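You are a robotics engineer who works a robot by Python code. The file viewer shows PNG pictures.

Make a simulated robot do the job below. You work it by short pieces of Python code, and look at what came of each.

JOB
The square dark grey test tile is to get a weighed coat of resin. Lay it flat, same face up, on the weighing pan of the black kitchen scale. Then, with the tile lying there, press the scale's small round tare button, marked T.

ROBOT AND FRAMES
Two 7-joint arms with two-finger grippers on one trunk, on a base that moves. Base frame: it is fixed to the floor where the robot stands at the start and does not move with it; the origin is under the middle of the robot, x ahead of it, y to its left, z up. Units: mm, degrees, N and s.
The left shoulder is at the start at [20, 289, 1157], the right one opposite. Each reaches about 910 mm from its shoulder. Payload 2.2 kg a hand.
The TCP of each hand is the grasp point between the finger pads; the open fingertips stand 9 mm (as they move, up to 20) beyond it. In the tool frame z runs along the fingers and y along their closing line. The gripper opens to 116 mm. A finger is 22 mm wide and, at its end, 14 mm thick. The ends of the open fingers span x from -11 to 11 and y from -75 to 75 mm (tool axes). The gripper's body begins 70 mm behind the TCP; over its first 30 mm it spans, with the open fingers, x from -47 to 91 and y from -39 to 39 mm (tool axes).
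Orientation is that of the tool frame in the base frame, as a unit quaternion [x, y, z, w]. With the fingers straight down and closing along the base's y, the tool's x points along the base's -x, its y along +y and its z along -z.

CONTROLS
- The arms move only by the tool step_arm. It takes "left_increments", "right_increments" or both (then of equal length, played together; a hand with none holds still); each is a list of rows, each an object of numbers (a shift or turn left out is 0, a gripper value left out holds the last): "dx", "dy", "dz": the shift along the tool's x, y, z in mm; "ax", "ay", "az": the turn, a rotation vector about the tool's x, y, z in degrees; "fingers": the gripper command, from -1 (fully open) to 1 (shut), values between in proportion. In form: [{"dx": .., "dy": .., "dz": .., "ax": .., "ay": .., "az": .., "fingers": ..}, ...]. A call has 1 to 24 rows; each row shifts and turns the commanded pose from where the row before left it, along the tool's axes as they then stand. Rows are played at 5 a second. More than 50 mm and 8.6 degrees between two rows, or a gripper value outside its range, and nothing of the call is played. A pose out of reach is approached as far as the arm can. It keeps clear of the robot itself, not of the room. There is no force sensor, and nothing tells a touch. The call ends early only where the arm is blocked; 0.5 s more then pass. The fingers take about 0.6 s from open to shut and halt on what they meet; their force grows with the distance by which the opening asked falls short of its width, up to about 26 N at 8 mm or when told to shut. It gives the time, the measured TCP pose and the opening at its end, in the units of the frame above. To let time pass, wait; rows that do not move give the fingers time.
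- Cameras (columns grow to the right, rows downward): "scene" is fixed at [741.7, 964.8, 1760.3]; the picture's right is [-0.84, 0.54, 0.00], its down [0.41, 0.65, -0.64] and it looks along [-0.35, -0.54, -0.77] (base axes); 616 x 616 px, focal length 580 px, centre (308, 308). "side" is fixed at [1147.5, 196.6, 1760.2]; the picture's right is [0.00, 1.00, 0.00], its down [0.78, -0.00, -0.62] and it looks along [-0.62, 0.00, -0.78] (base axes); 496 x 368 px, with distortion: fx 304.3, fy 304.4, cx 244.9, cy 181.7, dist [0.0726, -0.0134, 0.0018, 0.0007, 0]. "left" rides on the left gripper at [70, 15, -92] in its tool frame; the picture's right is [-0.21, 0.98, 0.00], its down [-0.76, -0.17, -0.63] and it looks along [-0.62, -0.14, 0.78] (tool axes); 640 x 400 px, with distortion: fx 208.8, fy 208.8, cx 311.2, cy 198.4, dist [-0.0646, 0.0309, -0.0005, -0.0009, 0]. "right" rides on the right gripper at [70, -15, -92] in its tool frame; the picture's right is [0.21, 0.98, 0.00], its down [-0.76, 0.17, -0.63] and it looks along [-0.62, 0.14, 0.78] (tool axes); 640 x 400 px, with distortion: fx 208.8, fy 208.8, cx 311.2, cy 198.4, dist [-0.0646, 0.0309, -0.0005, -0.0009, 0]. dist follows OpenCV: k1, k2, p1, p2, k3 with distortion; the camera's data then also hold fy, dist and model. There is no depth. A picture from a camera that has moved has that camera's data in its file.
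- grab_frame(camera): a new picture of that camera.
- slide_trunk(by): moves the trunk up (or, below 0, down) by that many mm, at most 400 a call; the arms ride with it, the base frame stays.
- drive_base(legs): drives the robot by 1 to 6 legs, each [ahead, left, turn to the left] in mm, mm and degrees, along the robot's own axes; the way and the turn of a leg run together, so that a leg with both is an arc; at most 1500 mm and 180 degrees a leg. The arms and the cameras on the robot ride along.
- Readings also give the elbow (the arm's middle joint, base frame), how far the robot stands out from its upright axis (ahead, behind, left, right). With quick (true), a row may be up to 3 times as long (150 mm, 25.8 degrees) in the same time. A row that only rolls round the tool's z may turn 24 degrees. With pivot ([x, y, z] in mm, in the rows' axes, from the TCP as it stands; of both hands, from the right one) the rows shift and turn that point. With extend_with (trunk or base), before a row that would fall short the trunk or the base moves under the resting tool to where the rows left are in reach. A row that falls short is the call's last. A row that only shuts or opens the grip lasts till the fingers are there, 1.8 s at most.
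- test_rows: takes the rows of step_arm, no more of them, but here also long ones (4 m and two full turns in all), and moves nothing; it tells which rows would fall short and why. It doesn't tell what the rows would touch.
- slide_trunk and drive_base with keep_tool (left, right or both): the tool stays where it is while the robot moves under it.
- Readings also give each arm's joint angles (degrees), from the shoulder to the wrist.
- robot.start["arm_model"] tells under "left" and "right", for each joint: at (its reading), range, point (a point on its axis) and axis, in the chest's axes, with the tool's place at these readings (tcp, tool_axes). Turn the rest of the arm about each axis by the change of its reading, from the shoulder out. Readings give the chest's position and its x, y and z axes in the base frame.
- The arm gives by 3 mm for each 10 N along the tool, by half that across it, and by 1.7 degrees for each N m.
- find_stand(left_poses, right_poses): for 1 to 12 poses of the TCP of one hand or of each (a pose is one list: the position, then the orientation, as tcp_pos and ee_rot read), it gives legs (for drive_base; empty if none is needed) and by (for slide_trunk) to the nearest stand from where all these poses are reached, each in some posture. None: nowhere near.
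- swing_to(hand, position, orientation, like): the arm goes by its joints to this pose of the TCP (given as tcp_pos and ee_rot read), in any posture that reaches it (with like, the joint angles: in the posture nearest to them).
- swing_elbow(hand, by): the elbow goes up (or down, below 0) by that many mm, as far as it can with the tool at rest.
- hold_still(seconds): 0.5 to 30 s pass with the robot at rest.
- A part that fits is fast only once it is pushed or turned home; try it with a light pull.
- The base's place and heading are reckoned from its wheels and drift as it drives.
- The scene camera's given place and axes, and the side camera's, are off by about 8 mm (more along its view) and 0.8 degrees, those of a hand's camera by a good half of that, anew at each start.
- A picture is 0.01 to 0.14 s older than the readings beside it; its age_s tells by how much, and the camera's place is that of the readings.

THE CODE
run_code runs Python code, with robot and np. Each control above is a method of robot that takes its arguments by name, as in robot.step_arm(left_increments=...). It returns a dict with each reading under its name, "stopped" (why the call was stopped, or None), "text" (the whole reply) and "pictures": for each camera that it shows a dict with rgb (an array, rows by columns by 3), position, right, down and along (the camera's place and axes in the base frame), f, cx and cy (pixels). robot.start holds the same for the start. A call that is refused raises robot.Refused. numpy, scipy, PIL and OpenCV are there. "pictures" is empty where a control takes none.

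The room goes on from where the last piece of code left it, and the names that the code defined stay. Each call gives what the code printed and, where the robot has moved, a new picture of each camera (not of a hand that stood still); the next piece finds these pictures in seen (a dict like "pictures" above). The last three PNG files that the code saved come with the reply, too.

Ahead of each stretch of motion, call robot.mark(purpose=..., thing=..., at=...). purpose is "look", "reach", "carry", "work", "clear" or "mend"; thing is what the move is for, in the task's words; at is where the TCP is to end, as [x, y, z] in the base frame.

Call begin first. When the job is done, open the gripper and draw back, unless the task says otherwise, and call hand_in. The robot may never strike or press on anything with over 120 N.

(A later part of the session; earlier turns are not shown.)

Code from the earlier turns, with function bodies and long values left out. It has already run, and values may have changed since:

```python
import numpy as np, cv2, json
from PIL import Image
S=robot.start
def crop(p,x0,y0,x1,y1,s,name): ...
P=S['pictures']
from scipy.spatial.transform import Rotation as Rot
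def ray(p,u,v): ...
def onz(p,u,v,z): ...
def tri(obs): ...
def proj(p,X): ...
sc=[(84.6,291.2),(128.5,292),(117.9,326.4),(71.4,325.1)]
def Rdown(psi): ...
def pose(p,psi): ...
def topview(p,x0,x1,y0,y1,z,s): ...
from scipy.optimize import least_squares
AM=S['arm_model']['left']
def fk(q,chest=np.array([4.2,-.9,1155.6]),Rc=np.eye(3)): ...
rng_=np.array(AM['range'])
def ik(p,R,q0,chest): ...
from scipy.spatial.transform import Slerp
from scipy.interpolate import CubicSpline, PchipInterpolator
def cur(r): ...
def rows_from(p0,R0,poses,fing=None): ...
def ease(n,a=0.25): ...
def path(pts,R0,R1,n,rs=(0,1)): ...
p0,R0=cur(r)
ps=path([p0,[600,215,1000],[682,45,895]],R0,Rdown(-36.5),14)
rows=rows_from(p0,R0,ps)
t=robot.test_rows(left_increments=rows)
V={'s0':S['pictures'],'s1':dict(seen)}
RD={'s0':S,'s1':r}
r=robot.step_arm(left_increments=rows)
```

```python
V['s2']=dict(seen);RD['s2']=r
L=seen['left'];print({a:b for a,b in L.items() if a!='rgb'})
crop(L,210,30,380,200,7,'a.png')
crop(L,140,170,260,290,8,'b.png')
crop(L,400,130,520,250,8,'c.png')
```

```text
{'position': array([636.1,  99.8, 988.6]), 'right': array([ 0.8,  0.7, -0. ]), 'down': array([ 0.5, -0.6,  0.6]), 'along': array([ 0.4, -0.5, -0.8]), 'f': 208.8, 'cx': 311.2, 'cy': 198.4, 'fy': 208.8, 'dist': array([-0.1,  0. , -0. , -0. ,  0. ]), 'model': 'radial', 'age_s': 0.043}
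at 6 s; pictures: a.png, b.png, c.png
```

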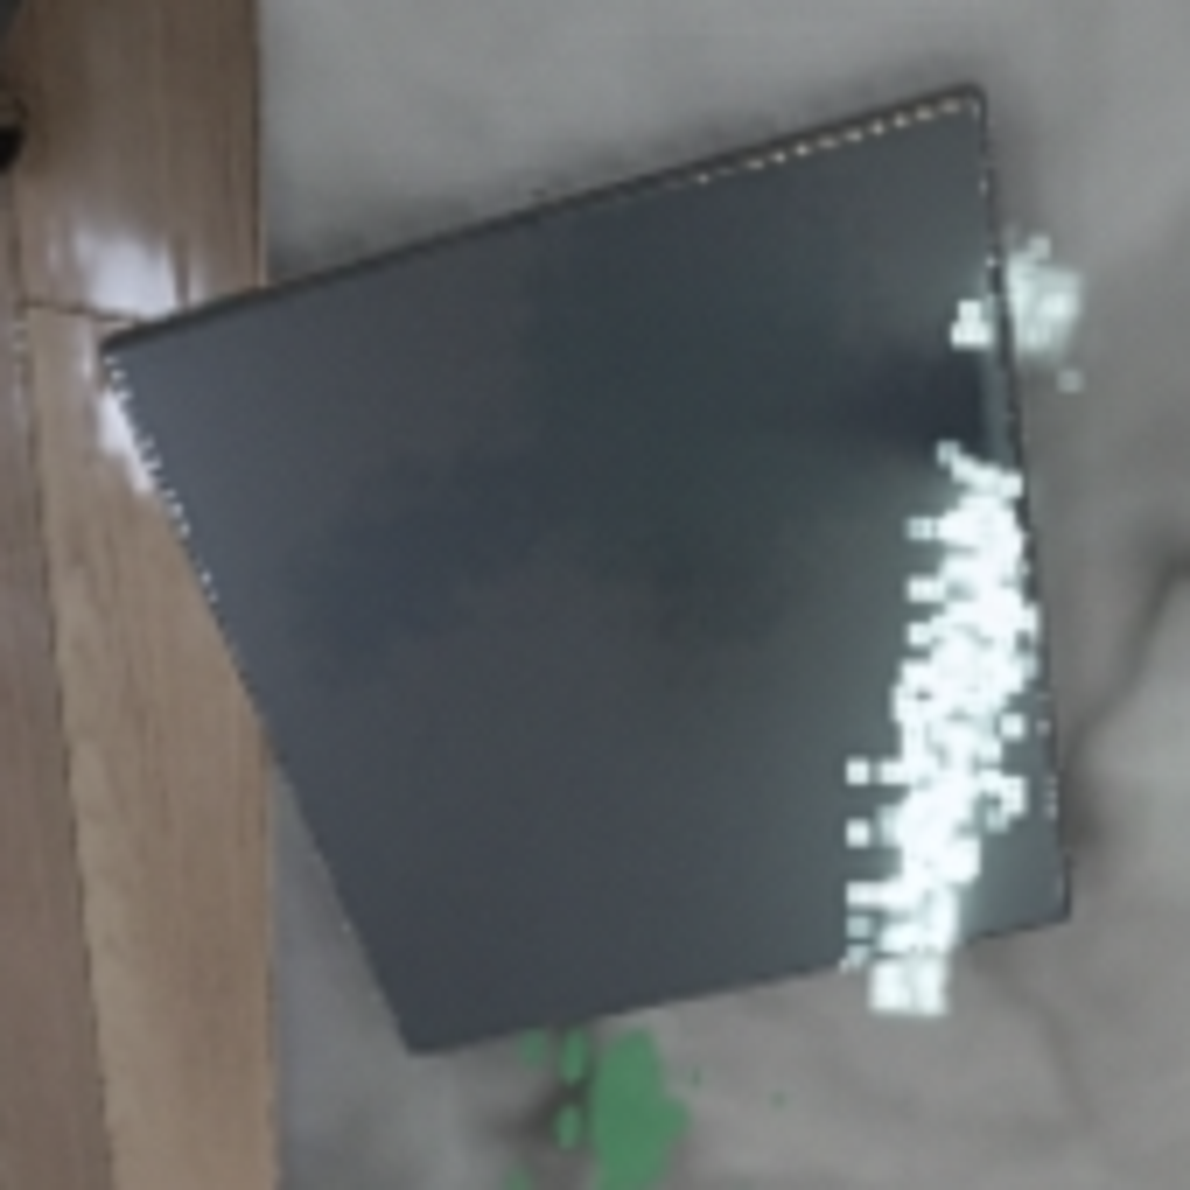

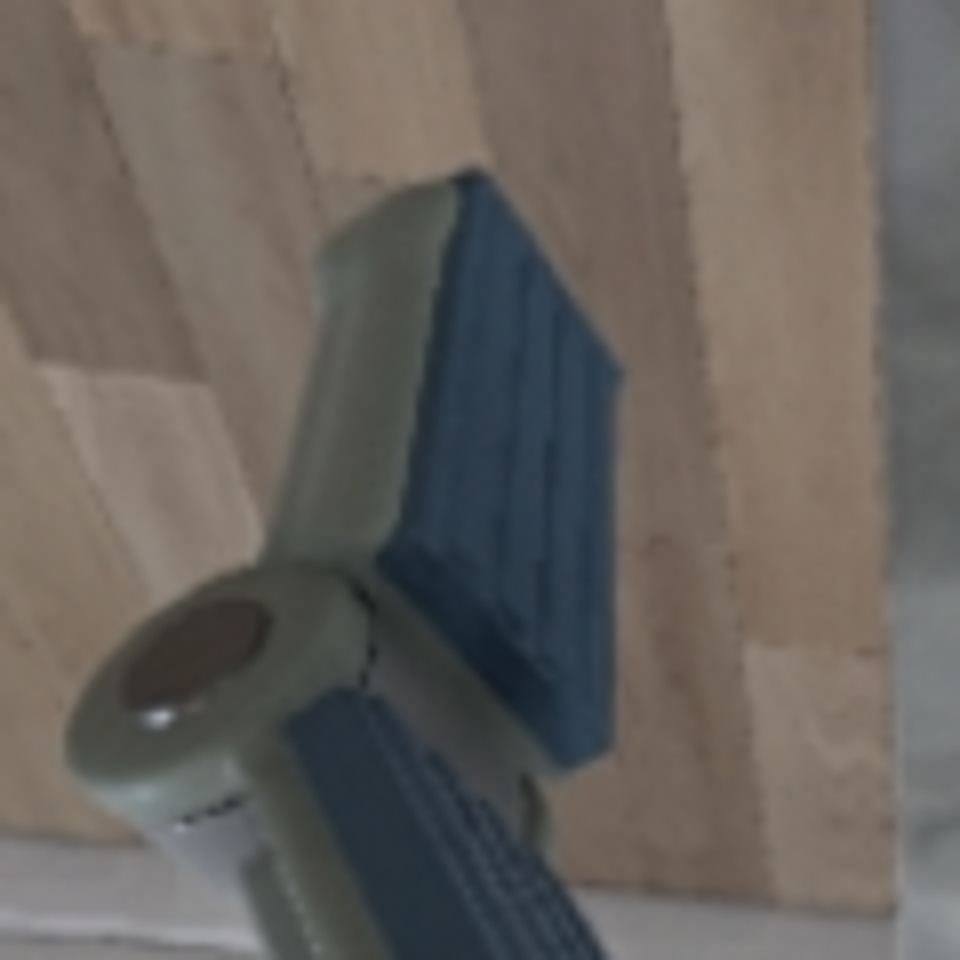

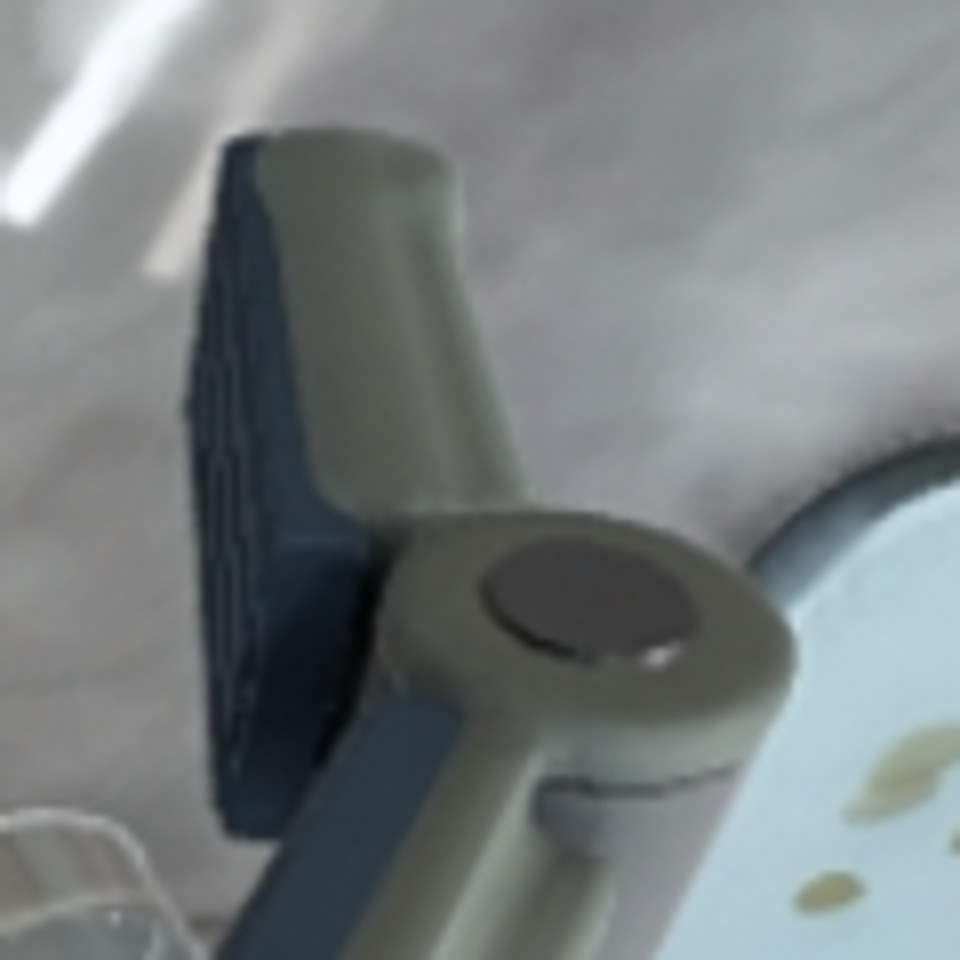

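```python
np.set_printoptions(precision=2,suppress=True)
def px(x0,y0,s,pts): return np.array([(x0+u/s-.5,y0+v/s-.5) for u,v in pts])
tl2=px(210,30,7,[(412,1055),(98,358),(987,101),(1072,918)])
for z in (797,802,807):
    Q=np.array([onz(L,u,v,z) for u,v in tl2]);print(z,Q.mean(0),[round(np.linalg.norm(Q[i]-Q[(i+1)%4]),1) for i in range(4)],[round(np.degrees(np.arctan2(*(Q[(i+1)%4]-Q[i])[1::-1])),1) for i in range(4)])
p,R=cur(r)
def tocam_tool(L,r):
    p,R=cur(r);c=dict(L);c['position']=R.inv().apply(L['position']-p)
    for k in('right','down','along'):c[k]=R.inv().apply(L[k])
    return c
CT=tocam_tool(L,r);print([CT[k] for k in('position','right','down','along')])
pads=np.r_[px(140,170,8,[(480,168),(625,372)]),px(400,130,8,[(225,143),(185,405)])]
print(pads)
print(proj(CT,np.array([[11,-57.35,9],[-11,-57.35,9],[11,57.35,9],[-11,57.35,9]])))
for (u,v),y in zip(pads,[-57.35,-57.35,57.35,57.35]):
    o,d=ray(CT,u,v);print(o+d*(y-o[1])/d[1], o+d*(9-o[2])/d[2])
for i in range(4):
    print(tri([(P['scene'],sc[i][0]-.5,sc[i][1]-.5),(L,*tl2[i])]))
```

```text
797 [674.32  42.11 797.  ] [np.float64(102.4), np.float64(104.8), np.float64(102.0), np.float64(103.9)] [np.float64(145.3), np.float64(54.9), np.float64(-35.2), np.float64(-125.0)]
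802 [673.32  43.62 802.  ] [np.float64(99.7), np.float64(102.1), np.float64(99.4), np.float64(101.2)] [np.float64(145.3), np.float64(54.9), np.float64(-35.2), np.float64(-125.0)]
807 [672.33  45.12 807.  ] [np.float64(97.0), np.float64(99.3), np.float64(96.7), np.float64(98.4)] [np.float64(145.3), np.float64(54.9), np.float64(-35.2), np.float64(-125.0)]
[array([ 70.62,  15.9 , -90.03]), array([-0.21,  0.98,  0.  ]), array([-0.76, -0.16, -0.63]), array([-0.62, -0.14,  0.77])]
[[199.5  190.5 ]
 [217.62 216.  ]
 [427.62 147.38]
 [422.62 180.12]]
[[213.37 188.91]
 [229.87 214.94]
 [412.95 151.95]
 [409.77 185.25]]
[ 18.16 -57.35  -1.82] [ 11.73 -66.33   9.  ]
[ -1.71 -57.35  -1.41] [-10.2  -65.95   9.  ]
[21.   57.35 -6.  ] [12.14 64.75  9.  ]
[ 2.92 57.35 -5.61] [-8.79 64.52  9.  ]
(array([695.59, -51.04, 768.17]), [2.0, 2.0])
(array([609.77,  29.9 , 797.74]), [7.3, 7.3])
(array([667.27, 113.19, 797.65]), [4.8, 4.8])
(array([751.57,  52.46, 791.76]), [2.7, 2.7])
at 6 s; pictures: none, as the robot has not moved
```

```python
def grid_view(p,x0,x1,y0,y1,z,s):
    xs=np.arange(x0,x1,1/s);ys=np.arange(y0,y1,1/s)
    X,Y=np.meshgrid(xs,ys)
    W=np.c_[X.ravel(),Y.ravel(),np.full(X.size,z)]
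    uv=proj(p,W).astype(np.float32)
    d=(W-p['position']);dep=d@p['along'];ok=(dep>0.4*np.linalg.norm(d,axis=1))
    uv[~ok]=-100
    uv=uv.reshape(X.shape+(2,))
    return cv2.remap(p['rgb'],uv[...,0],uv[...,1],cv2.INTER_CUBIC),uv
ims=[]
for k,c in [('s0','scene'),('s0','left'),('s1','left'),('s2','left'),('s1','right'),('s0','side')]:
    im,_=grid_view(V[k][c],450,950,-200,400,797,1);ims.append(im[::-1])
Image.fromarray(np.vstack([np.hstack(ims[:3]),np.hstack(ims[3:])])).save('a.png')
crop(seen['scene'],30,220,150,340,9,'b.png')
def ov(p,pts,x0,y0,x1,y1,s,name):
    im=np.array(Image.fromarray(p['rgb'][y0:y1,x0:x1]).resize(((x1-x0)*s,(y1-y0)*s),Image.BICUBIC))
    for u,v in proj(p,np.array(pts,float)):
        cv2.circle(im,(int((u+.5-x0)*s),int((v+.5-y0)*s)),3,(255,0,0),-1)
    Image.fromarray(im).save(name)
tips=np.array([[x,y,9] for x in(-11,11) for y in(-75,-61,61,75)])
ov(seen['scene'],p+R.apply(tips),30,220,150,340,9,'b.png')
p0_,R0_=cur(RD['s1'])
ov(V['s1']['scene'],p0_+R0_.apply(tips),230,260,350,380,9,'c.png')
```

```text
at 6 s; pictures: a.png, b.png, c.png
```

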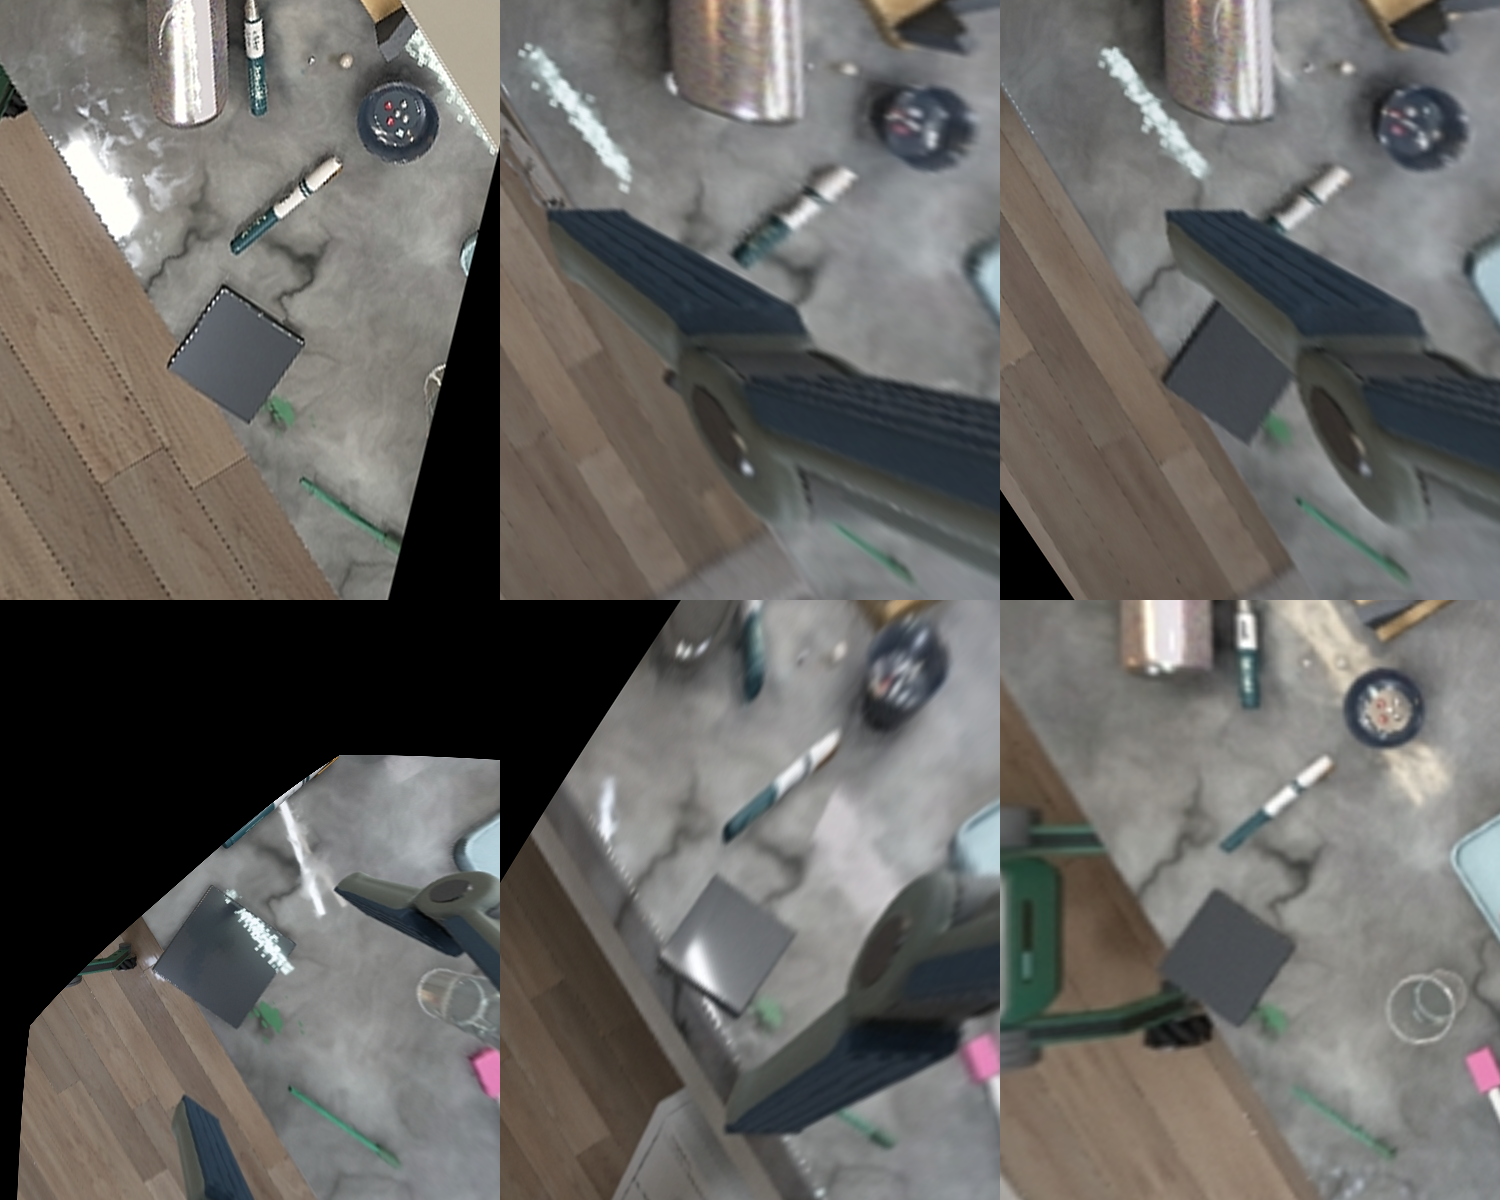

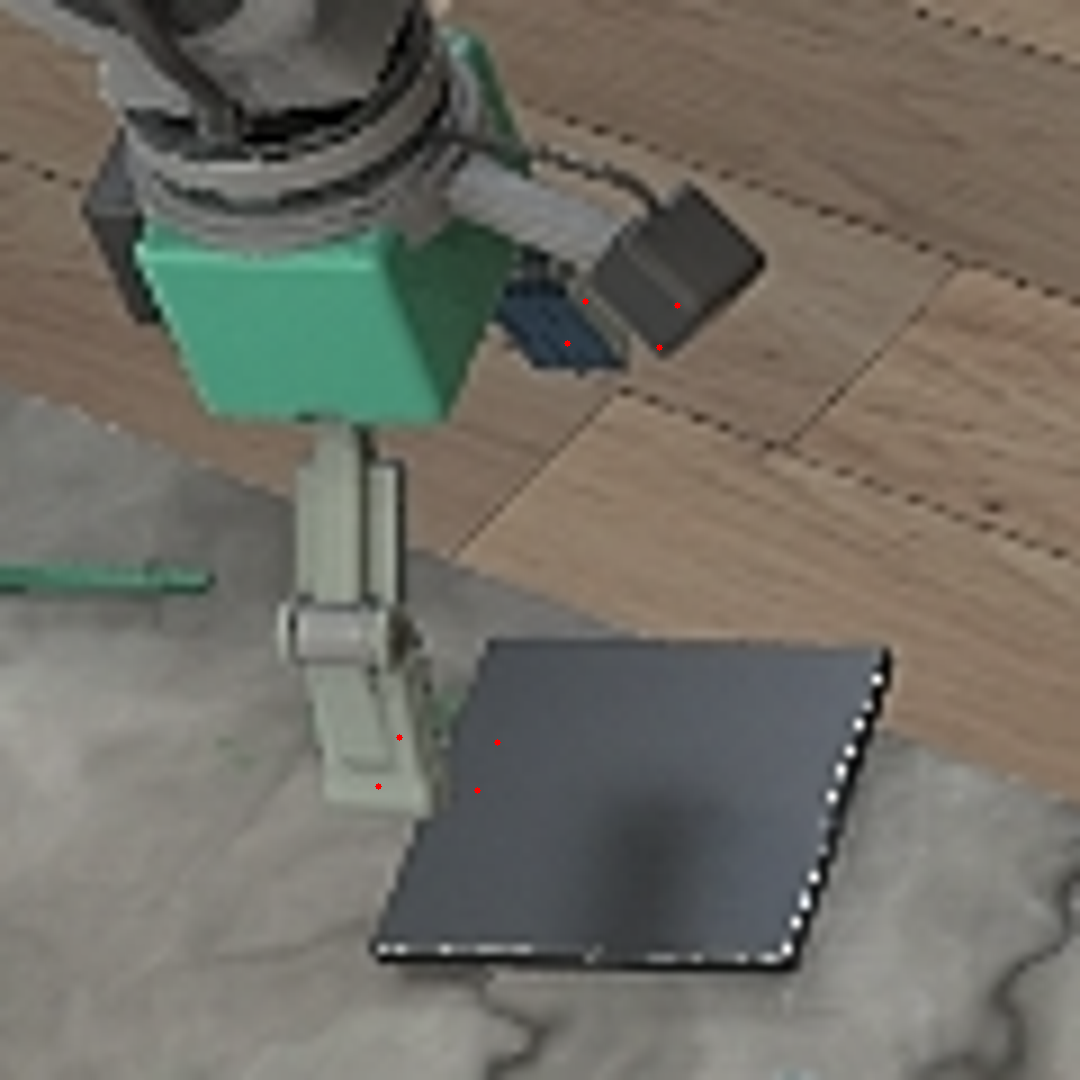

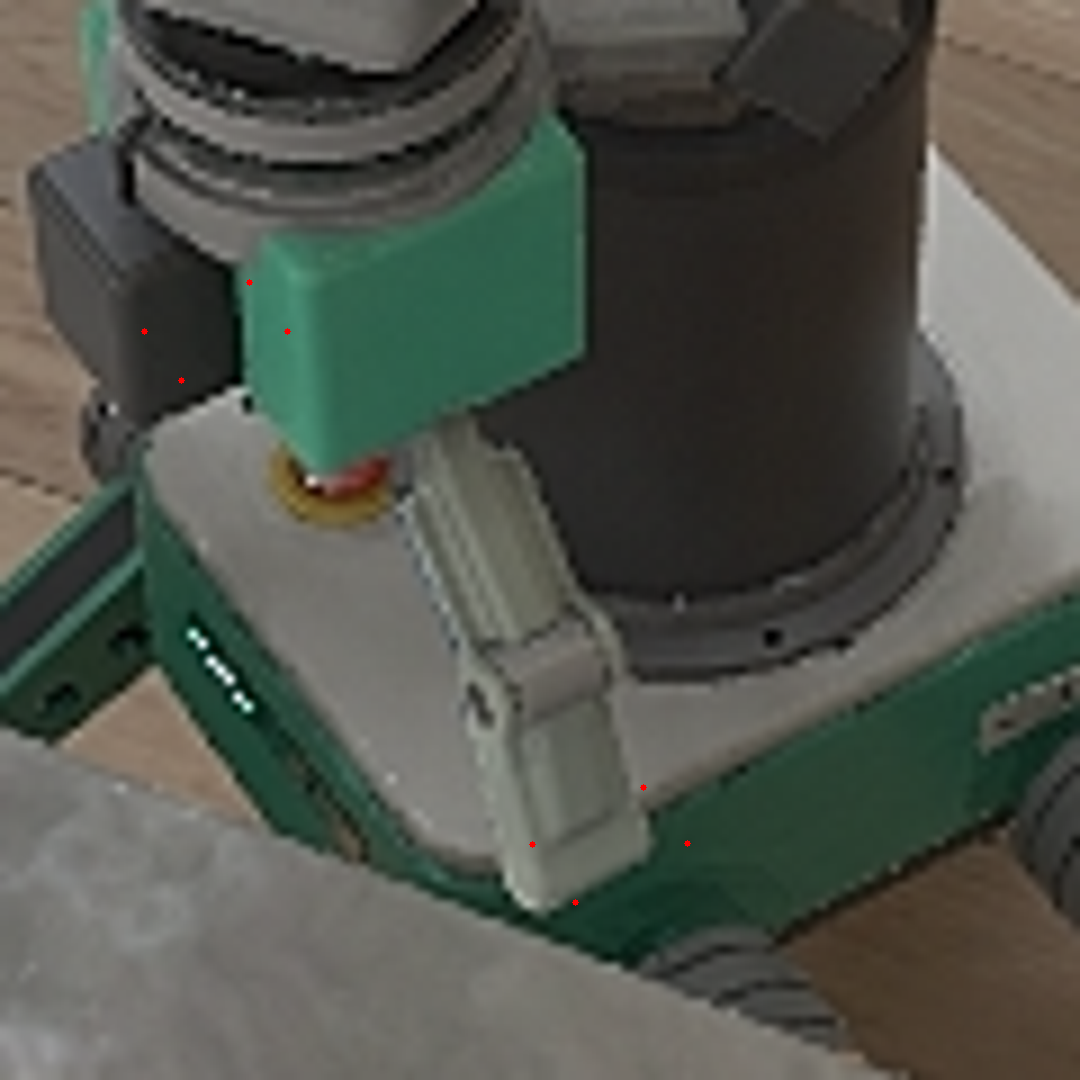

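```python
from scipy.ndimage import gaussian_filter, map_coordinates
def patch(p,c,z,h,s=1.0):
    im,uv=grid_view(p,c[0]-h,c[0]+h+1e-6+1/s/2,c[1]-h,c[1]+h+1e-6+1/s/2,z,s)
    H,W=p['rgb'].shape[:2]
    ok=(uv[...,0]>1)&(uv[...,0]<W-2)&(uv[...,1]>1)&(uv[...,1]<H-2)
    g=im.astype(np.float32)@np.array([.6,.2,.2],np.float32)
    return g,ok,im
def bp(g,a=2,b=14): return gaussian_filter(g,a)-gaussian_filter(g,b)
def match(pa,pb,c,z,h=22,sr=20):
    ga,oka,ia=patch(pa,c,z,h+sr);gb,okb,ib=patch(pb,c,z,h+sr)
    if not oka[sr:-sr,sr:-sr].all(): return None
    m=cv2.matchTemplate(bp(gb),bp(ga)[sr:-sr,sr:-sr],cv2.TM_CCOEFF_NORMED)
    j,i=np.unravel_index(m.argmax(),m.shape)
    if min(i,j)==0 or max(i,j)==2*sr or not okb[j:j+2*h,i:i+2*h].all(): return None
    dx=i-sr+.5*(m[j,i-1]-m[j,i+1])/(m[j,i-1]-2*m[j,i]+m[j,i+1]);dy=j-sr+.5*(m[j-1,i]-m[j+1,i])/(m[j-1,i]-2*m[j,i]+m[j+1,i])
    return m.max(),np.array([dx,dy])
feats=[(755,125),(722,108),(650,180),(622,145),(742,-15),(628,555),(500,490),(310,630),(395,690),(340,560),(545,520),(825,70),(685,205),(790,-40),(780,60),(450,560),(570,300),(520,380),(470,420),(800,20),(760,-70)]
views=[('s0','left'),('s1','left'),('s2','left'),('s1','right'),('s0','right'),('s0','side')]
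M={}
for c in feats:
    out=[]
    for k in views:
        m=match(P['scene'],V[k[0]][k[1]],c,797)
        if m and m[0]>0.65: M[(c,k)]=m;out.append((k[0]+k[1],round(float(m[0]),2),m[1].round(1).tolist()))
    print(c,out)
```

```text
(755, 125) [('s0left', 0.93, [-2.2, -13.0]), ('s2left', 0.69, [-16.3, -6.4]), ('s1right', 0.97, [-12.0, -1.4]), ('s0side', 0.99, [-6.3, -5.9])]
(722, 108) [('s1right', 0.71, [-8.7, 1.2]), ('s0side', 0.94, [-7.0, -6.6])]
(650, 180) [('s0left', 0.66, [-3.9, -10.8]), ('s1right', 0.95, [-10.2, 0.2]), ('s0right', 0.93, [-12.4, -4.3]), ('s0side', 0.97, [-6.2, -5.0])]
(622, 145) [('s1left', 0.86, [-8.0, -12.3]), ('s1right', 0.95, [-10.7, -0.2]), ('s0right', 0.94, [-12.8, -4.3]), ('s0side', 0.96, [-7.1, -5.7])]
(742, -15) [('s1left', 0.75, [-3.1, -18.2]), ('s2left', 0.97, [-12.2, -6.3]), ('s1right', 0.67, [-14.6, -1.4]), ('s0side', 0.98, [-7.9, -7.8])]
(628, 555) [('s0side', 0.69, [15.9, -12.3])]
(500, 490) [('s0left', 0.99, [-6.8, -3.9]), ('s1left', 0.99, [-7.2, -2.8]), ('s0side', 0.98, [-4.7, -1.5])]
(310, 630) [('s0side', 0.96, [-4.1, -0.6])]
(395, 690) [('s0left', 0.89, [-6.4, -1.5]), ('s0side', 0.96, [-3.0, -0.6])]
(340, 560) [('s0left', 0.99, [-8.7, -2.3]), ('s0side', 0.96, [-5.2, -1.2])]
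(545, 520) [('s1left', 0.76, [-6.9, -3.6]), ('s0side', 0.69, [-7.4, -0.7])]
(825, 70) [('s0left', 0.7, [-0.7, -14.5]), ('s0side', 0.99, [-6.3, -6.7])]
(685, 205) [('s0left', 0.89, [-1.2, -11.2]), ('s1right', 0.91, [-10.6, 1.6]), ('s0right', 0.92, [-11.2, -3.0]), ('s0side', 0.93, [-6.1, -7.0])]
(790, -40) [('s2left', 0.95, [-11.4, -7.2]), ('s0side', 0.97, [-7.3, -8.5])]
(780, 60) [('s0side', 0.88, [-6.0, -6.9])]
(450, 560) [('s0left', 0.68, [-6.1, -3.3]), ('s1left', 0.94, [-7.3, -1.8]), ('s0side', 0.95, [-4.0, -1.2])]
(570, 300) []
(520, 380) [('s0left', 0.77, [-5.8, -5.1]), ('s1left', 0.88, [-7.9, -4.9]), ('s0side', 0.82, [-5.4, -2.4])]
(470, 420) [('s0left', 0.98, [-7.7, -5.2]), ('s1left', 0.97, [-8.1, -4.8]), ('s0side', 0.97, [-5.6, -2.5])]
(800, 20) [('s2left', 0.96, [-11.1, -5.2]), ('s0side', 0.96, [-7.0, -7.2])]
(760, -70) [('s2left', 0.96, [-13.2, -8.8]), ('s0side', 0.93, [-8.0, -8.3])]
at 6 s; pictures: none, as the robot has not moved
```

```python
bad={((628,555),('s0','side')),((755,125),('s2','left')),((722,108),('s1','right')),((742,-15),('s1','right')),((742,-15),('s1','left')),((545,520),('s0','side'))}
NOM=np.array([70,15,-92.])
Rct=np.c_[CT['right'],CT['down'],CT['along']]
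# exact nominal camera rotation in tool frame: average over views
Rct=Rot.from_matrix([ (cur(RD[k])[1].inv().as_matrix()@np.c_[V[k]['left']['right'],V[k]['left']['down'],V[k]['left']['along']]) for k in('s0','s1','s2')]).mean().as_matrix()
def camR(c): return Rot.from_matrix(np.c_[c['right'],c['down'],c['along']]).as_matrix()
def adj(c,e,w=None):
    R=camR(c);o=np.array(c['position'])+R@e[:3];R=R@Rot.from_rotvec(np.radians(e[3:6])).as_matrix()
    if w is not None:
        o=o+w[:3];R=Rot.from_rotvec(np.radians(w[3:6])).as_matrix()@R
    d=dict(c);d.update(position=o,right=R[:,0],down=R[:,1],along=R[:,2]);return d
def toolpose(c):
    R=camR(c)@Rct.T;return np.array(c['position'])-R@NOM,R
CTn=dict(CT);CTn.update(position=NOM,right=Rct[:,0],down=Rct[:,1],along=Rct[:,2])
for k in('s0','s1','s2'): print(toolpose(V[k]['left'])[0],RD[k]['left_tcp_pos'])
obs=[]  # (view, featureindex, uv, sigma)
F=[]
for c in feats:
    ks=[k for k in views if (c,k) in M and (c,k) not in bad]
    if not ks: continue
    F.append(c);i=len(F)-1
    obs.append((('s0','scene'),i,proj(P['scene'],np.array([c[0],c[1],797.]))[0],.3))
    for k in ks:
        d=M[(c,k)][1];obs.append((k,i,proj(V[k[0]][k[1]],np.array([c[0]+d[0],c[1]+d[1],797.]))[0],.4 if k[1]=='side' else .7))
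tile_obs={('s0','scene'):px(50,270,8,[(277,168),(630,174),(545,453),(169,443)]),('s2','left'):tl2,('s0','side'):px(160,215,12,[(225,462),(463,192),(727,380),(497,660)])}
fing_scene=[('s2',[-10.5,-60.5,9],px(30,220,9,[(535,367)])[0]),('s2',[10.5,-60.5,9],px(30,220,9,[(630,370)])[0]),('s2',[-11,74.5,8],px(30,220,9,[(327,803)])[0]),('s2',[11,74.5,8],px(30,220,9,[(428,812)])[0]),
 ('s1',[-11,74.5,8],px(230,260,9,[(540,915)])[0]),('s1',[11,74.5,8],px(230,260,9,[(652,855)])[0])]
def run_ba(verbose=True):
    mv=sorted({k for k,_,_,_ in obs if k[1] in('left','right')}|{k for k in tile_obs if k[1]=='left'})
    n0=24+6*len(mv)
    def unpack(x):
        E=dict(scene=x[0:6],side=x[6:12],left=x[12:18],right=x[18:24]);W={k:x[24+6*i:30+6*i] for i,k in enumerate(mv)}
        return E,W,x[n0:n0+9],x[n0+9:].reshape(-1,2)
    def f(x):
        E,W,g,X=unpack(x);h,tx,ty,ta,a,th,pw,py,pz=g
        C={k:adj(V[k[0]][k[1]],E[k[1]],W.get(k)) for k in mv+[('s0','scene'),('s0','side')]}
        res=[]
        for k in C:
            o=[q for q in obs if q[0]==k]
            if o:
                idx=[q[1] for q in o];res.append(((proj(C[k],np.c_[X[idx],np.full(len(idx),h)])-np.array([q[2] for q in o]))/np.array([q[3] for q in o])[:,None]).ravel())
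        Q=Rot.from_euler('z',ta,degrees=True).apply(np.array([[1,-1,0],[-1,-1,0],[-1,1,0],[1,1,0]])*a/2)+[tx,ty,h+th]
        for k,uv in tile_obs.items(): res.append(((proj(C[k],Q)-uv)/.5).ravel())
        res.append(((proj(adj(CTn,E['left']),np.array([[pw,-py,pz],[-pw,-py,pz],[pw,py,pz],[-pw,py,pz]]))-pads)/.6).ravel())
        for k,q,uv in fing_scene:
            tp,tR=toolpose(adj(V[k]['left'],np.zeros(6),W[(k,'left')]));res.append((proj(C[('s0','scene')],tp+tR@np.array(q))[0]-uv)/.6)
        res+= [E['scene']/[6,6,12,.6,.6,.6],E['side']/[6,6,12,.6,.6,.6],E['left']/[3,3,7,.35,.35,.35],E['right']/[3,3,7,.35,.35,.35]]
        for k in mv: res.append(W[k]/([3,3,1,.1,.1,.2] if k[0]=='s0' else [.8,.8,.8,.1,.1,.1]))
        res.append([(th-5)/1.5,(pw-10.5)/.5,(py-60.5)/2,(pz-8.7)/.5])
        return np.concatenate(res)
    x0=np.r_[np.zeros(n0),797,676,42,-35.2,98,5,10.5,60.5,8.7,np.array(F,float).ravel()]
    s=least_squares(f,x0,loss='soft_l1',f_scale=2);E,W,g,X=unpack(s.x)
    sg=np.sqrt(np.diag(np.linalg.inv(s.jac.T@s.jac)))
    if verbose:
        print('rms',np.sqrt(np.mean(s.fun**2)),np.abs(s.fun).max());print(E);print(W);print('h,tx,ty,ta,a,th,pw,py,pz',g,sg[n0:n0+9]);print(sg[12:18])
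    return E,W,g
E,W,g=run_ba()
```

```text
[ 362.41  459.12 1050.34] [361.3, 457.0, 1050.8]
[ 481.1   458.69 1051.5 ] [479.4, 457.8, 1051.3]
[683.64  46.29 896.59] [683.6, 45.3, 898.5]
rms 0.5220105132758384 2.793105707809455
{'scene': array([2.55, 2.69, 3.47, 0.24, 0.18, 0.32]), 'side': array([ 0.27, -0.47,  6.65, -0.07,  0.04, -0.07]), 'left': array([ 0.77, -0.73,  6.2 ,  0.26,  0.25,  0.17]), 'right': array([-0.93, -0.07,  1.99, -0.01, -0.21, -0.03])}
{('s0', 'left'): array([-0.33,  0.31, -0.31, -0.  ,  0.01, -0.07]), ('s0', 'right'): array([ 0.39,  1.04,  0.21,  0.03, -0.01,  0.01]), ('s1', 'left'): array([-0.2 , -0.05, -0.55, -0.02,  0.04,  0.02]), ('s1', 'right'): array([-0.  , -0.13, -0.16, -0.04,  0.01, -0.01]), ('s2', 'left'): array([ 0.24,  0.03,  0.92,  0.02, -0.06, -0.02])}
h,tx,ty,ta,a,th,pw,py,pz [794.05 676.4   43.75 -35.09  99.26   5.65  10.39  62.94   9.04] [1.51 1.03 1.14 0.25 0.67 0.81 0.22 0.8  0.51]
[0.55 0.57 1.42 0.2  0.2  0.13]
at 6 s; pictures: none, as the robot has not moved
```

```python
tp,tR=toolpose(seen['left']);tp=tp+W[('s2','left')][:3]*.7;tR=Rot.from_matrix(tR)
print(tp,(tR*Rdown(0).inv()).as_euler('xyz',degrees=True))
goal=np.array([676.4,43.8,832])
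ps=path([tp,goal],tR,Rdown(-35.1),5)
robot.mark(purpose='reach',thing='dark grey test tile',at=[676,44,809])
r=robot.step_arm(left_increments=rows_from(tp,tR,ps,fing=-0.88));print(r['text'])
```

```text
[683.81  46.32 897.24] [  0.05  -0.01 -36.35]
clock: 7.1
left_tcp_pos: [675.1, 43.1, 831.0]
left_ee_rot: [0.302, 0.953, 0.0, 0.001]
left_finger_gap: 107.5
left_joint angles: [114.7, -15.6, 19.3, 74.3, -17.2, -40.7, 0.1]
left_elbow: [466.0, 180.4, 1273.4]
right_tcp_pos: [534.7, -391.8, 1058.2]
right_ee_rot: [0.0, 1.0, 0.0, -0.001]
right_finger_gap: 114.4
right_joint angles: [138.5, 64.1, 50.6, 116.9, 109.6, 86.6, -134.8]
right_elbow: [274.8, -605.3, 1279.3]
left joints allow a turn about the tool's z of: [200.0, -40.0]
trunk travel left (down, up): [-300.0, 190.0]
robot x, y, heading: [116.6, 0.3, 0.1]
stands out: [617.0, 310.0, 356.0, 690.0]
chest position: [122.9, -3.1, 1156.0]
chest axes: [[1.0, -0.0012, -0.0042], [0.0012, 1.0, 0.0031], [0.0042, -0.0031, 1.0]]
at 7 s; pictures: scene, left, side
```

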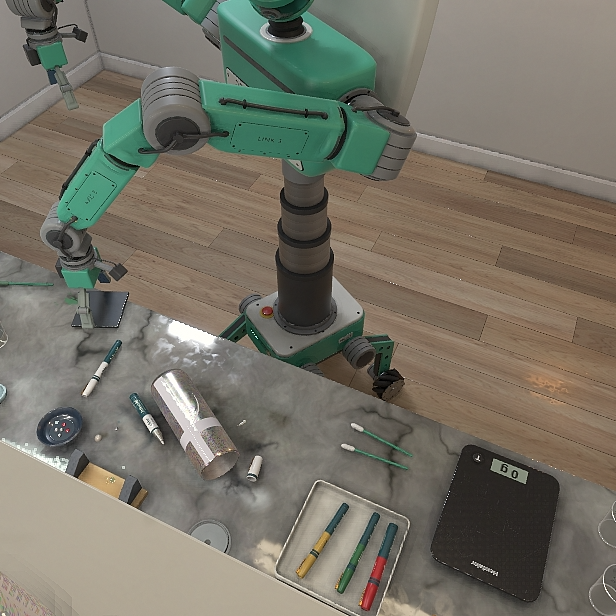

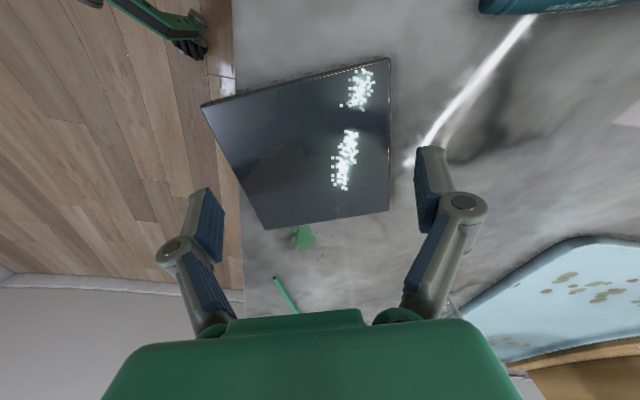

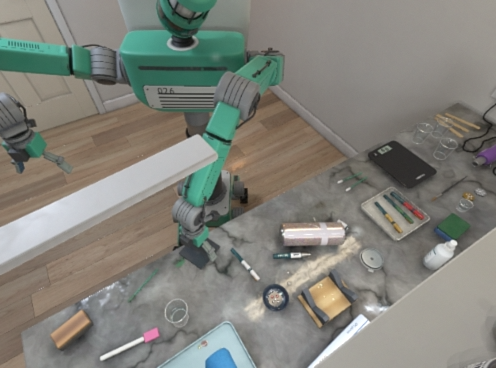

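```python
V['s3']=dict(seen);RD['s3']=r;L=seen['left']
print(toolpose(L)[0])
crop(L,190,45,410,245,6,'a.png')
crop(L,140,170,260,290,8,'b.png')
crop(L,400,130,520,250,8,'c.png')
```

```text
[676.35  43.32 830.6 ]
at 7 s; pictures: a.png, b.png, c.png
```

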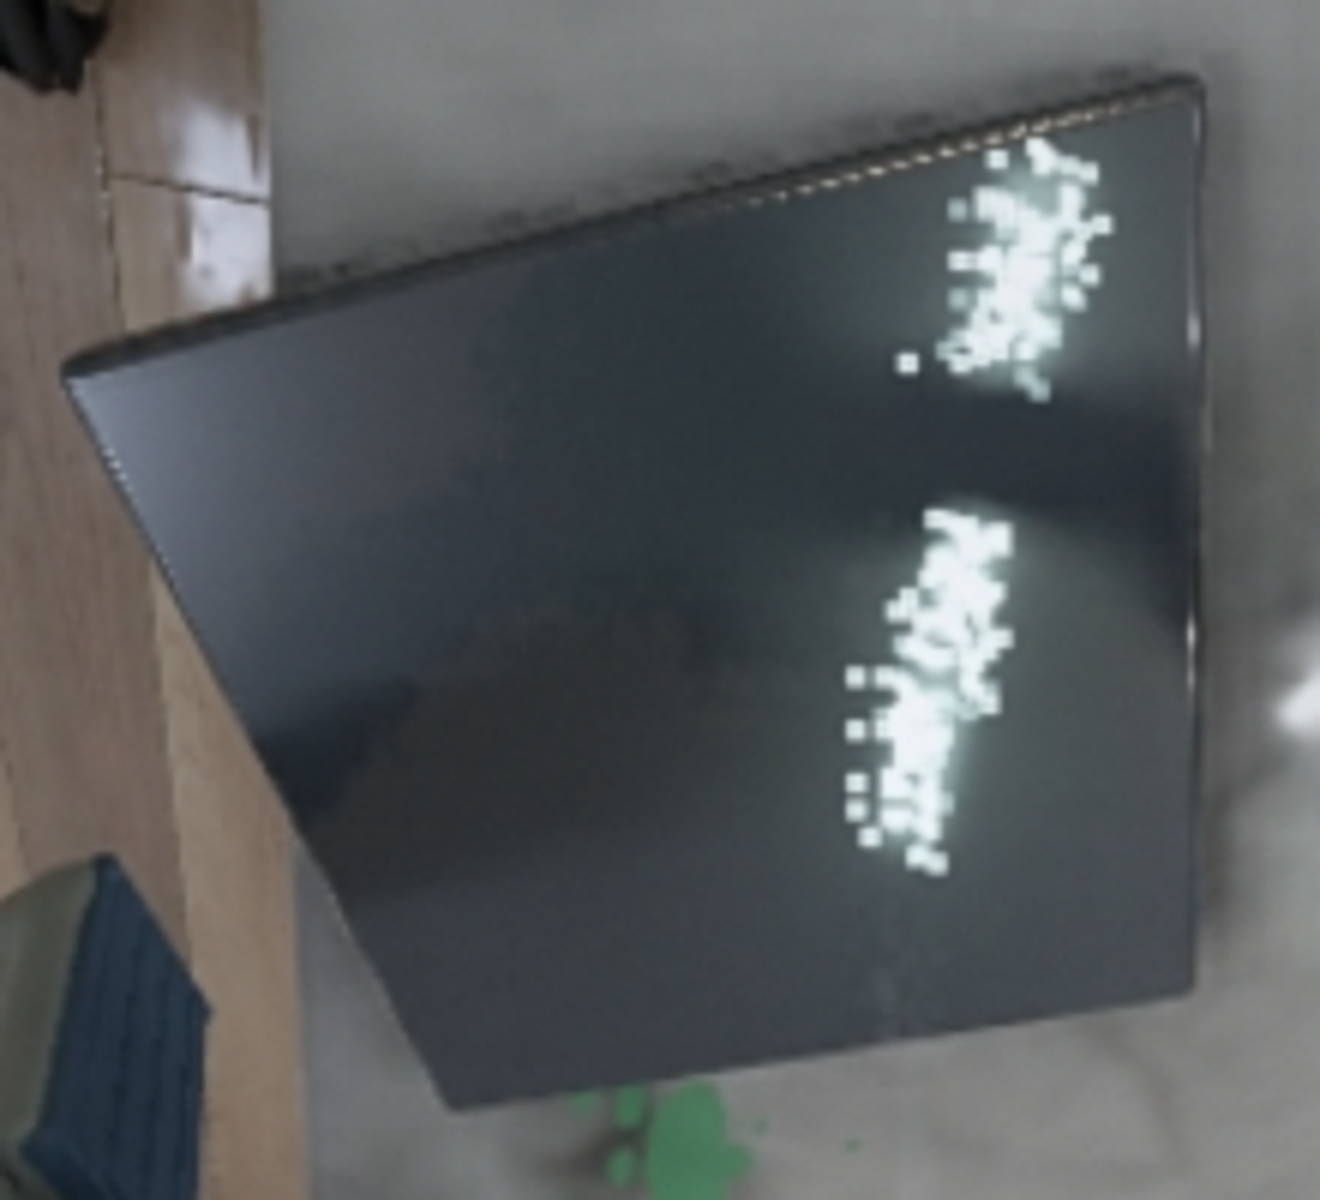

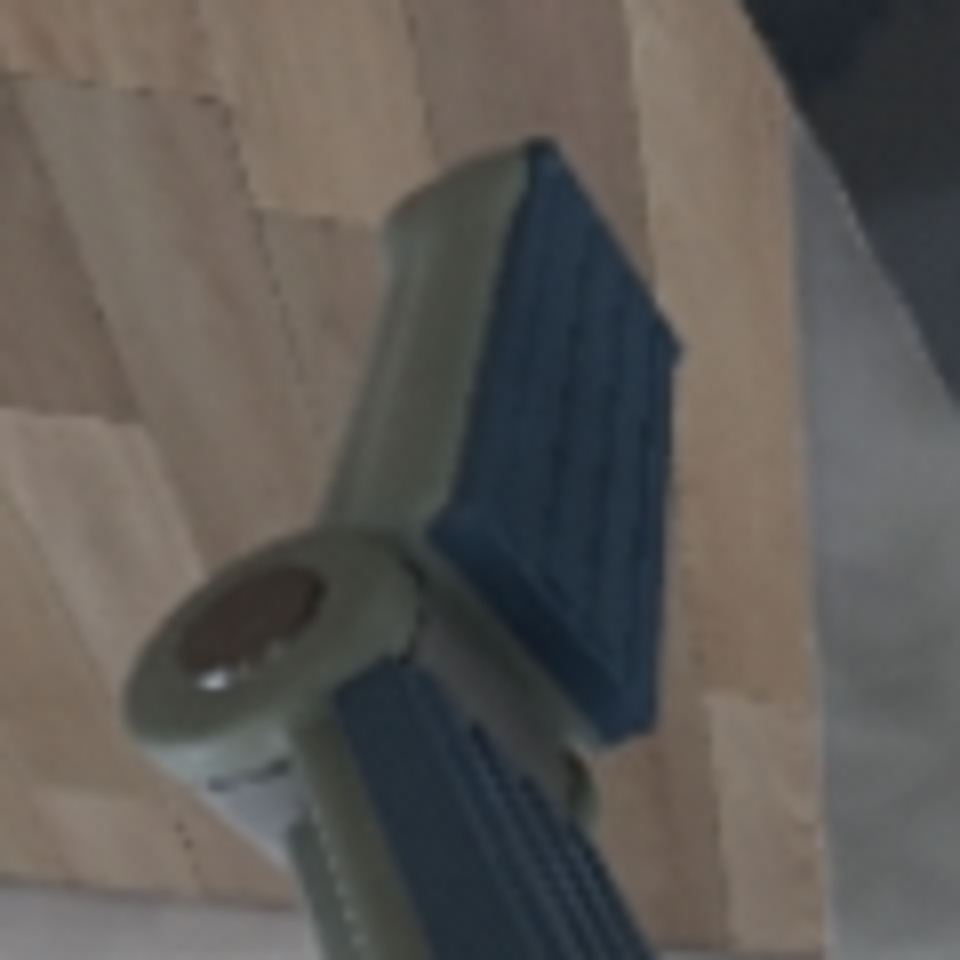

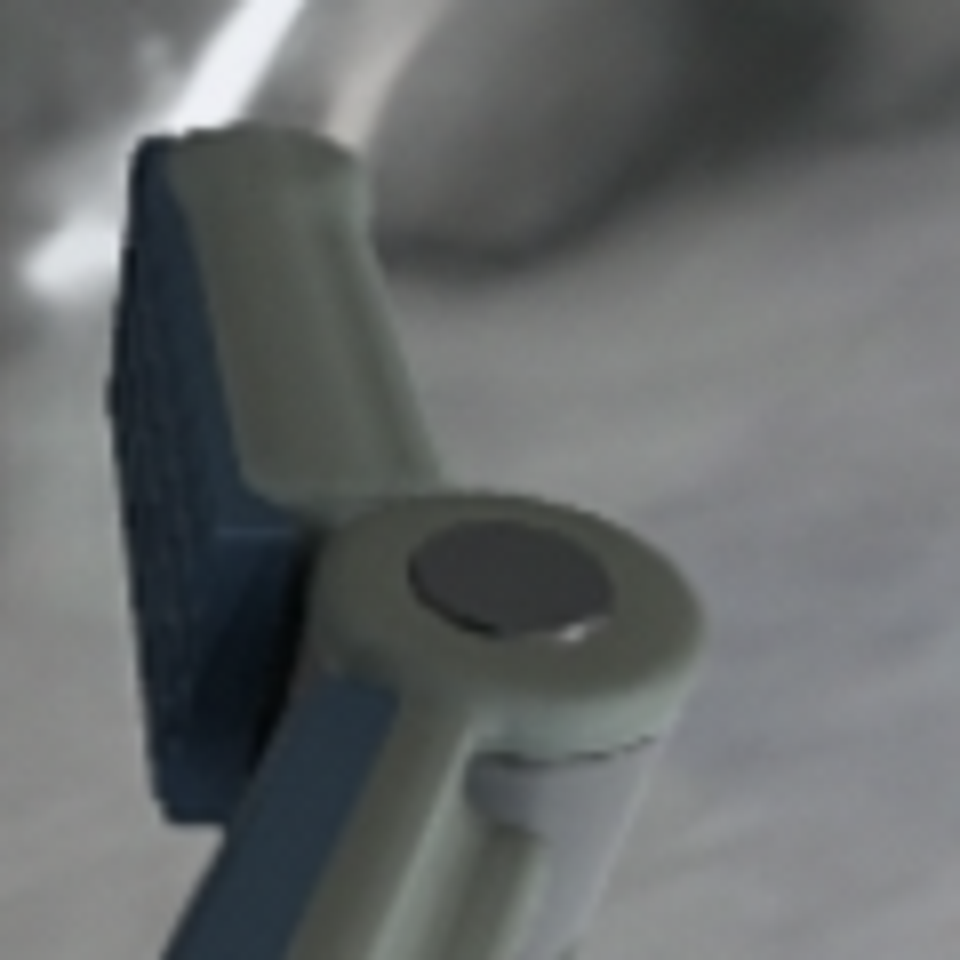

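```python
tl3=px(190,45,6,[(450,1114),(60,378),(1207,88),(1196,993)])
tile_obs[('s3','left')]=tl3
# more marble matches between the two hand views
Ca=adj(V['s2']['left'],E['left'],W[('s2','left')]);Cb=adj(V['s3']['left'],E['left']);Cs=adj(P['scene'],E['scene'])
for c in [(730,-20),(778,-45),(790,15),(748,-76),(660,125),(745,115),(770,60),(640,110),(800,110),(720,-50)]:
    m=match(Ca,Cb,c,794,h=14,sr=8)
    if m and m[0]>.8:
        print(c,m);F.append(c);i=len(F)-1
        obs.append((('s2','left'),i,proj(Ca,np.array([*c,794.]))[0],.4));obs.append((('s3','left'),i,proj(Cb,np.array([*(c+m[1]),794.]))[0],.5))
E,W,g=run_ba()
Ct=adj(CTn,E['left'])
pads3=np.r_[px(140,170,8,[(550,138),(684,348)]),px(400,130,8,[(135,140),(105,392)])]
for nm,pp in(('open',pads),('107',pads3)):
    print(nm,[ (lambda o,d:o+d*(x-o[0])/d[0])(*ray(Ct,u,v)) for (u,v),x in zip(pp,[10.4,-10.4,10.4,-10.4])])
print('pad root',[(lambda o,d:o+d*(x-o[0])/d[0])(*ray(Ct,u,v)) for (u,v),x in zip(np.r_[px(140,170,8,[(465,505),(655,730)]),px(400,130,8,[(215,530),(160,820)])],[10.4,-10.4,10.4,-10.4])])
print('tile in tool',[ (lambda o,d:o+d*((830.6-g[0]-g[5])-o[2])/d[2])(*ray(Ct,u,v)) for u,v in tl3])
```

```text
(730, -20) (np.float32(0.9927047), array([ 1.41, -1.14]))
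(778, -45) (np.float32(0.98824185), array([ 2.45, -2.18]))
(790, 15) (np.float32(0.95247734), array([ 2.3 , -1.31]))
(748, -76) (np.float32(0.98633033), array([ 2.18, -3.01]))
(720, -50) (np.float32(0.9852238), array([ 1.49, -1.58]))
rms 0.5106187701368691 2.8192849988779756
{'scene': array([3.64, 2.94, 4.32, 0.26, 0.09, 0.36]), 'side': array([ 0.65, -0.99,  5.96, -0.08,  0.03, -0.04]), 'left': array([ 0.65, -1.14,  6.11,  0.09,  0.31,  0.22]), 'right': array([-0.85,  0.27,  1.64, -0.04, -0.19,  0.01])}
{('s0', 'left'): array([-0.1 ,  0.22, -0.23,  0.  ,  0.01, -0.1 ]), ('s0', 'right'): array([ 0.44,  1.08,  0.21,  0.03, -0.01,  0.01]), ('s1', 'left'): array([-0.16, -0.17, -0.4 , -0.03,  0.04,  0.01]), ('s1', 'right'): array([ 0.01, -0.13, -0.14, -0.04,  0.01, -0.01]), ('s2', 'left'): array([ 0.41,  0.08,  1.65,  0.01, -0.07, -0.03]), ('s3', 'left'): array([-0.21,  0.06, -0.59,  0.01, -0.  ,  0.02])}
h,tx,ty,ta,a,th,pw,py,pz [795.24 676.78  43.88 -35.13  99.1    5.82  10.42  63.     9.11] [1.36 0.83 0.91 0.19 0.66 0.69 0.22 0.79 0.53]
[0.5  0.51 1.39 0.16 0.18 0.13]
open [array([ 10.4 , -63.32,   9.32]), array([-10.4 , -62.67,   8.98]), array([10.4 , 63.06,  9.06]), array([-10.4 ,  63.17,   9.73])]
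107 [array([ 10.4 , -58.57,  11.59]), array([-10.4 , -58.06,  10.74]), array([10.4 , 58.43, 11.47]), array([-10.4 ,  58.73,  12.78])]
pad root [array([ 10.4 , -48.17, -25.83]), array([-10.4 , -47.41, -26.48]), array([ 10.4 ,  47.65, -25.87]), array([-10.4 ,  47.38, -25.94])]
tile in tool [array([-50.11, -49.22,  29.55]), array([ 48.96, -49.77,  29.55]), array([49.44, 50.33, 29.55]), array([-49.44,  50.59,  29.55])]
at 7 s; pictures: none, as the robot has not moved
```

```python
robot.mark(purpose='reach',thing='dark grey test tile',at=[677,44,810])
rows=[dict(dx=-.3,dy=.5,az=-.25,dz=9),dict(dz=7),dict(dz=3.5),dict(fingers=-0.8),dict(fingers=-0.68),dict(fingers=-0.55),dict(fingers=-0.3),dict(fingers=-0.3)]
r=robot.step_arm(left_increments=rows);print(r['text'])
L=robot.grab_frame(camera='left')['pictures']['left'];print(toolpose(L)[0])
crop(L,160,50,460,290,4,'a.png')
crop(L,170,160,270,260,9,'b.png')
crop(L,370,120,470,220,9,'c.png')
```

```text
clock: 10.5
left_tcp_pos: [675.4, 41.8, 814.8]
left_ee_rot: [0.298, 0.954, 0.001, 0.0]
left_finger_gap: 93.5
left_joint angles: [112.3, -16.2, 18.5, 72.5, -17.2, -40.3, 0.4]
left_elbow: [470.2, 178.7, 1261.5]
right_tcp_pos: [534.5, -389.9, 1058.1]
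right_ee_rot: [0.0, 1.0, 0.0, -0.001]
right_finger_gap: 114.4
right_joint angles: [138.4, 63.9, 50.6, 116.8, 109.6, 86.5, -134.8]
right_elbow: [274.8, -605.4, 1282.5]
left joints allow a turn about the tool's z of: [200.0, -40.0]
trunk travel left (down, up): [-300.0, 190.0]
robot x, y, heading: [116.6, 0.4, 0.1]
stands out: [617.0, 310.0, 356.0, 690.0]
chest position: [121.2, -3.3, 1155.7]
chest axes: [[1.0, -0.0012, -0.0029], [0.0012, 1.0, 0.0031], [0.0029, -0.0031, 1.0]]
[676.82  43.24 814.13]
at 11 s; pictures: scene, left, side, a.png, b.png, c.png
```

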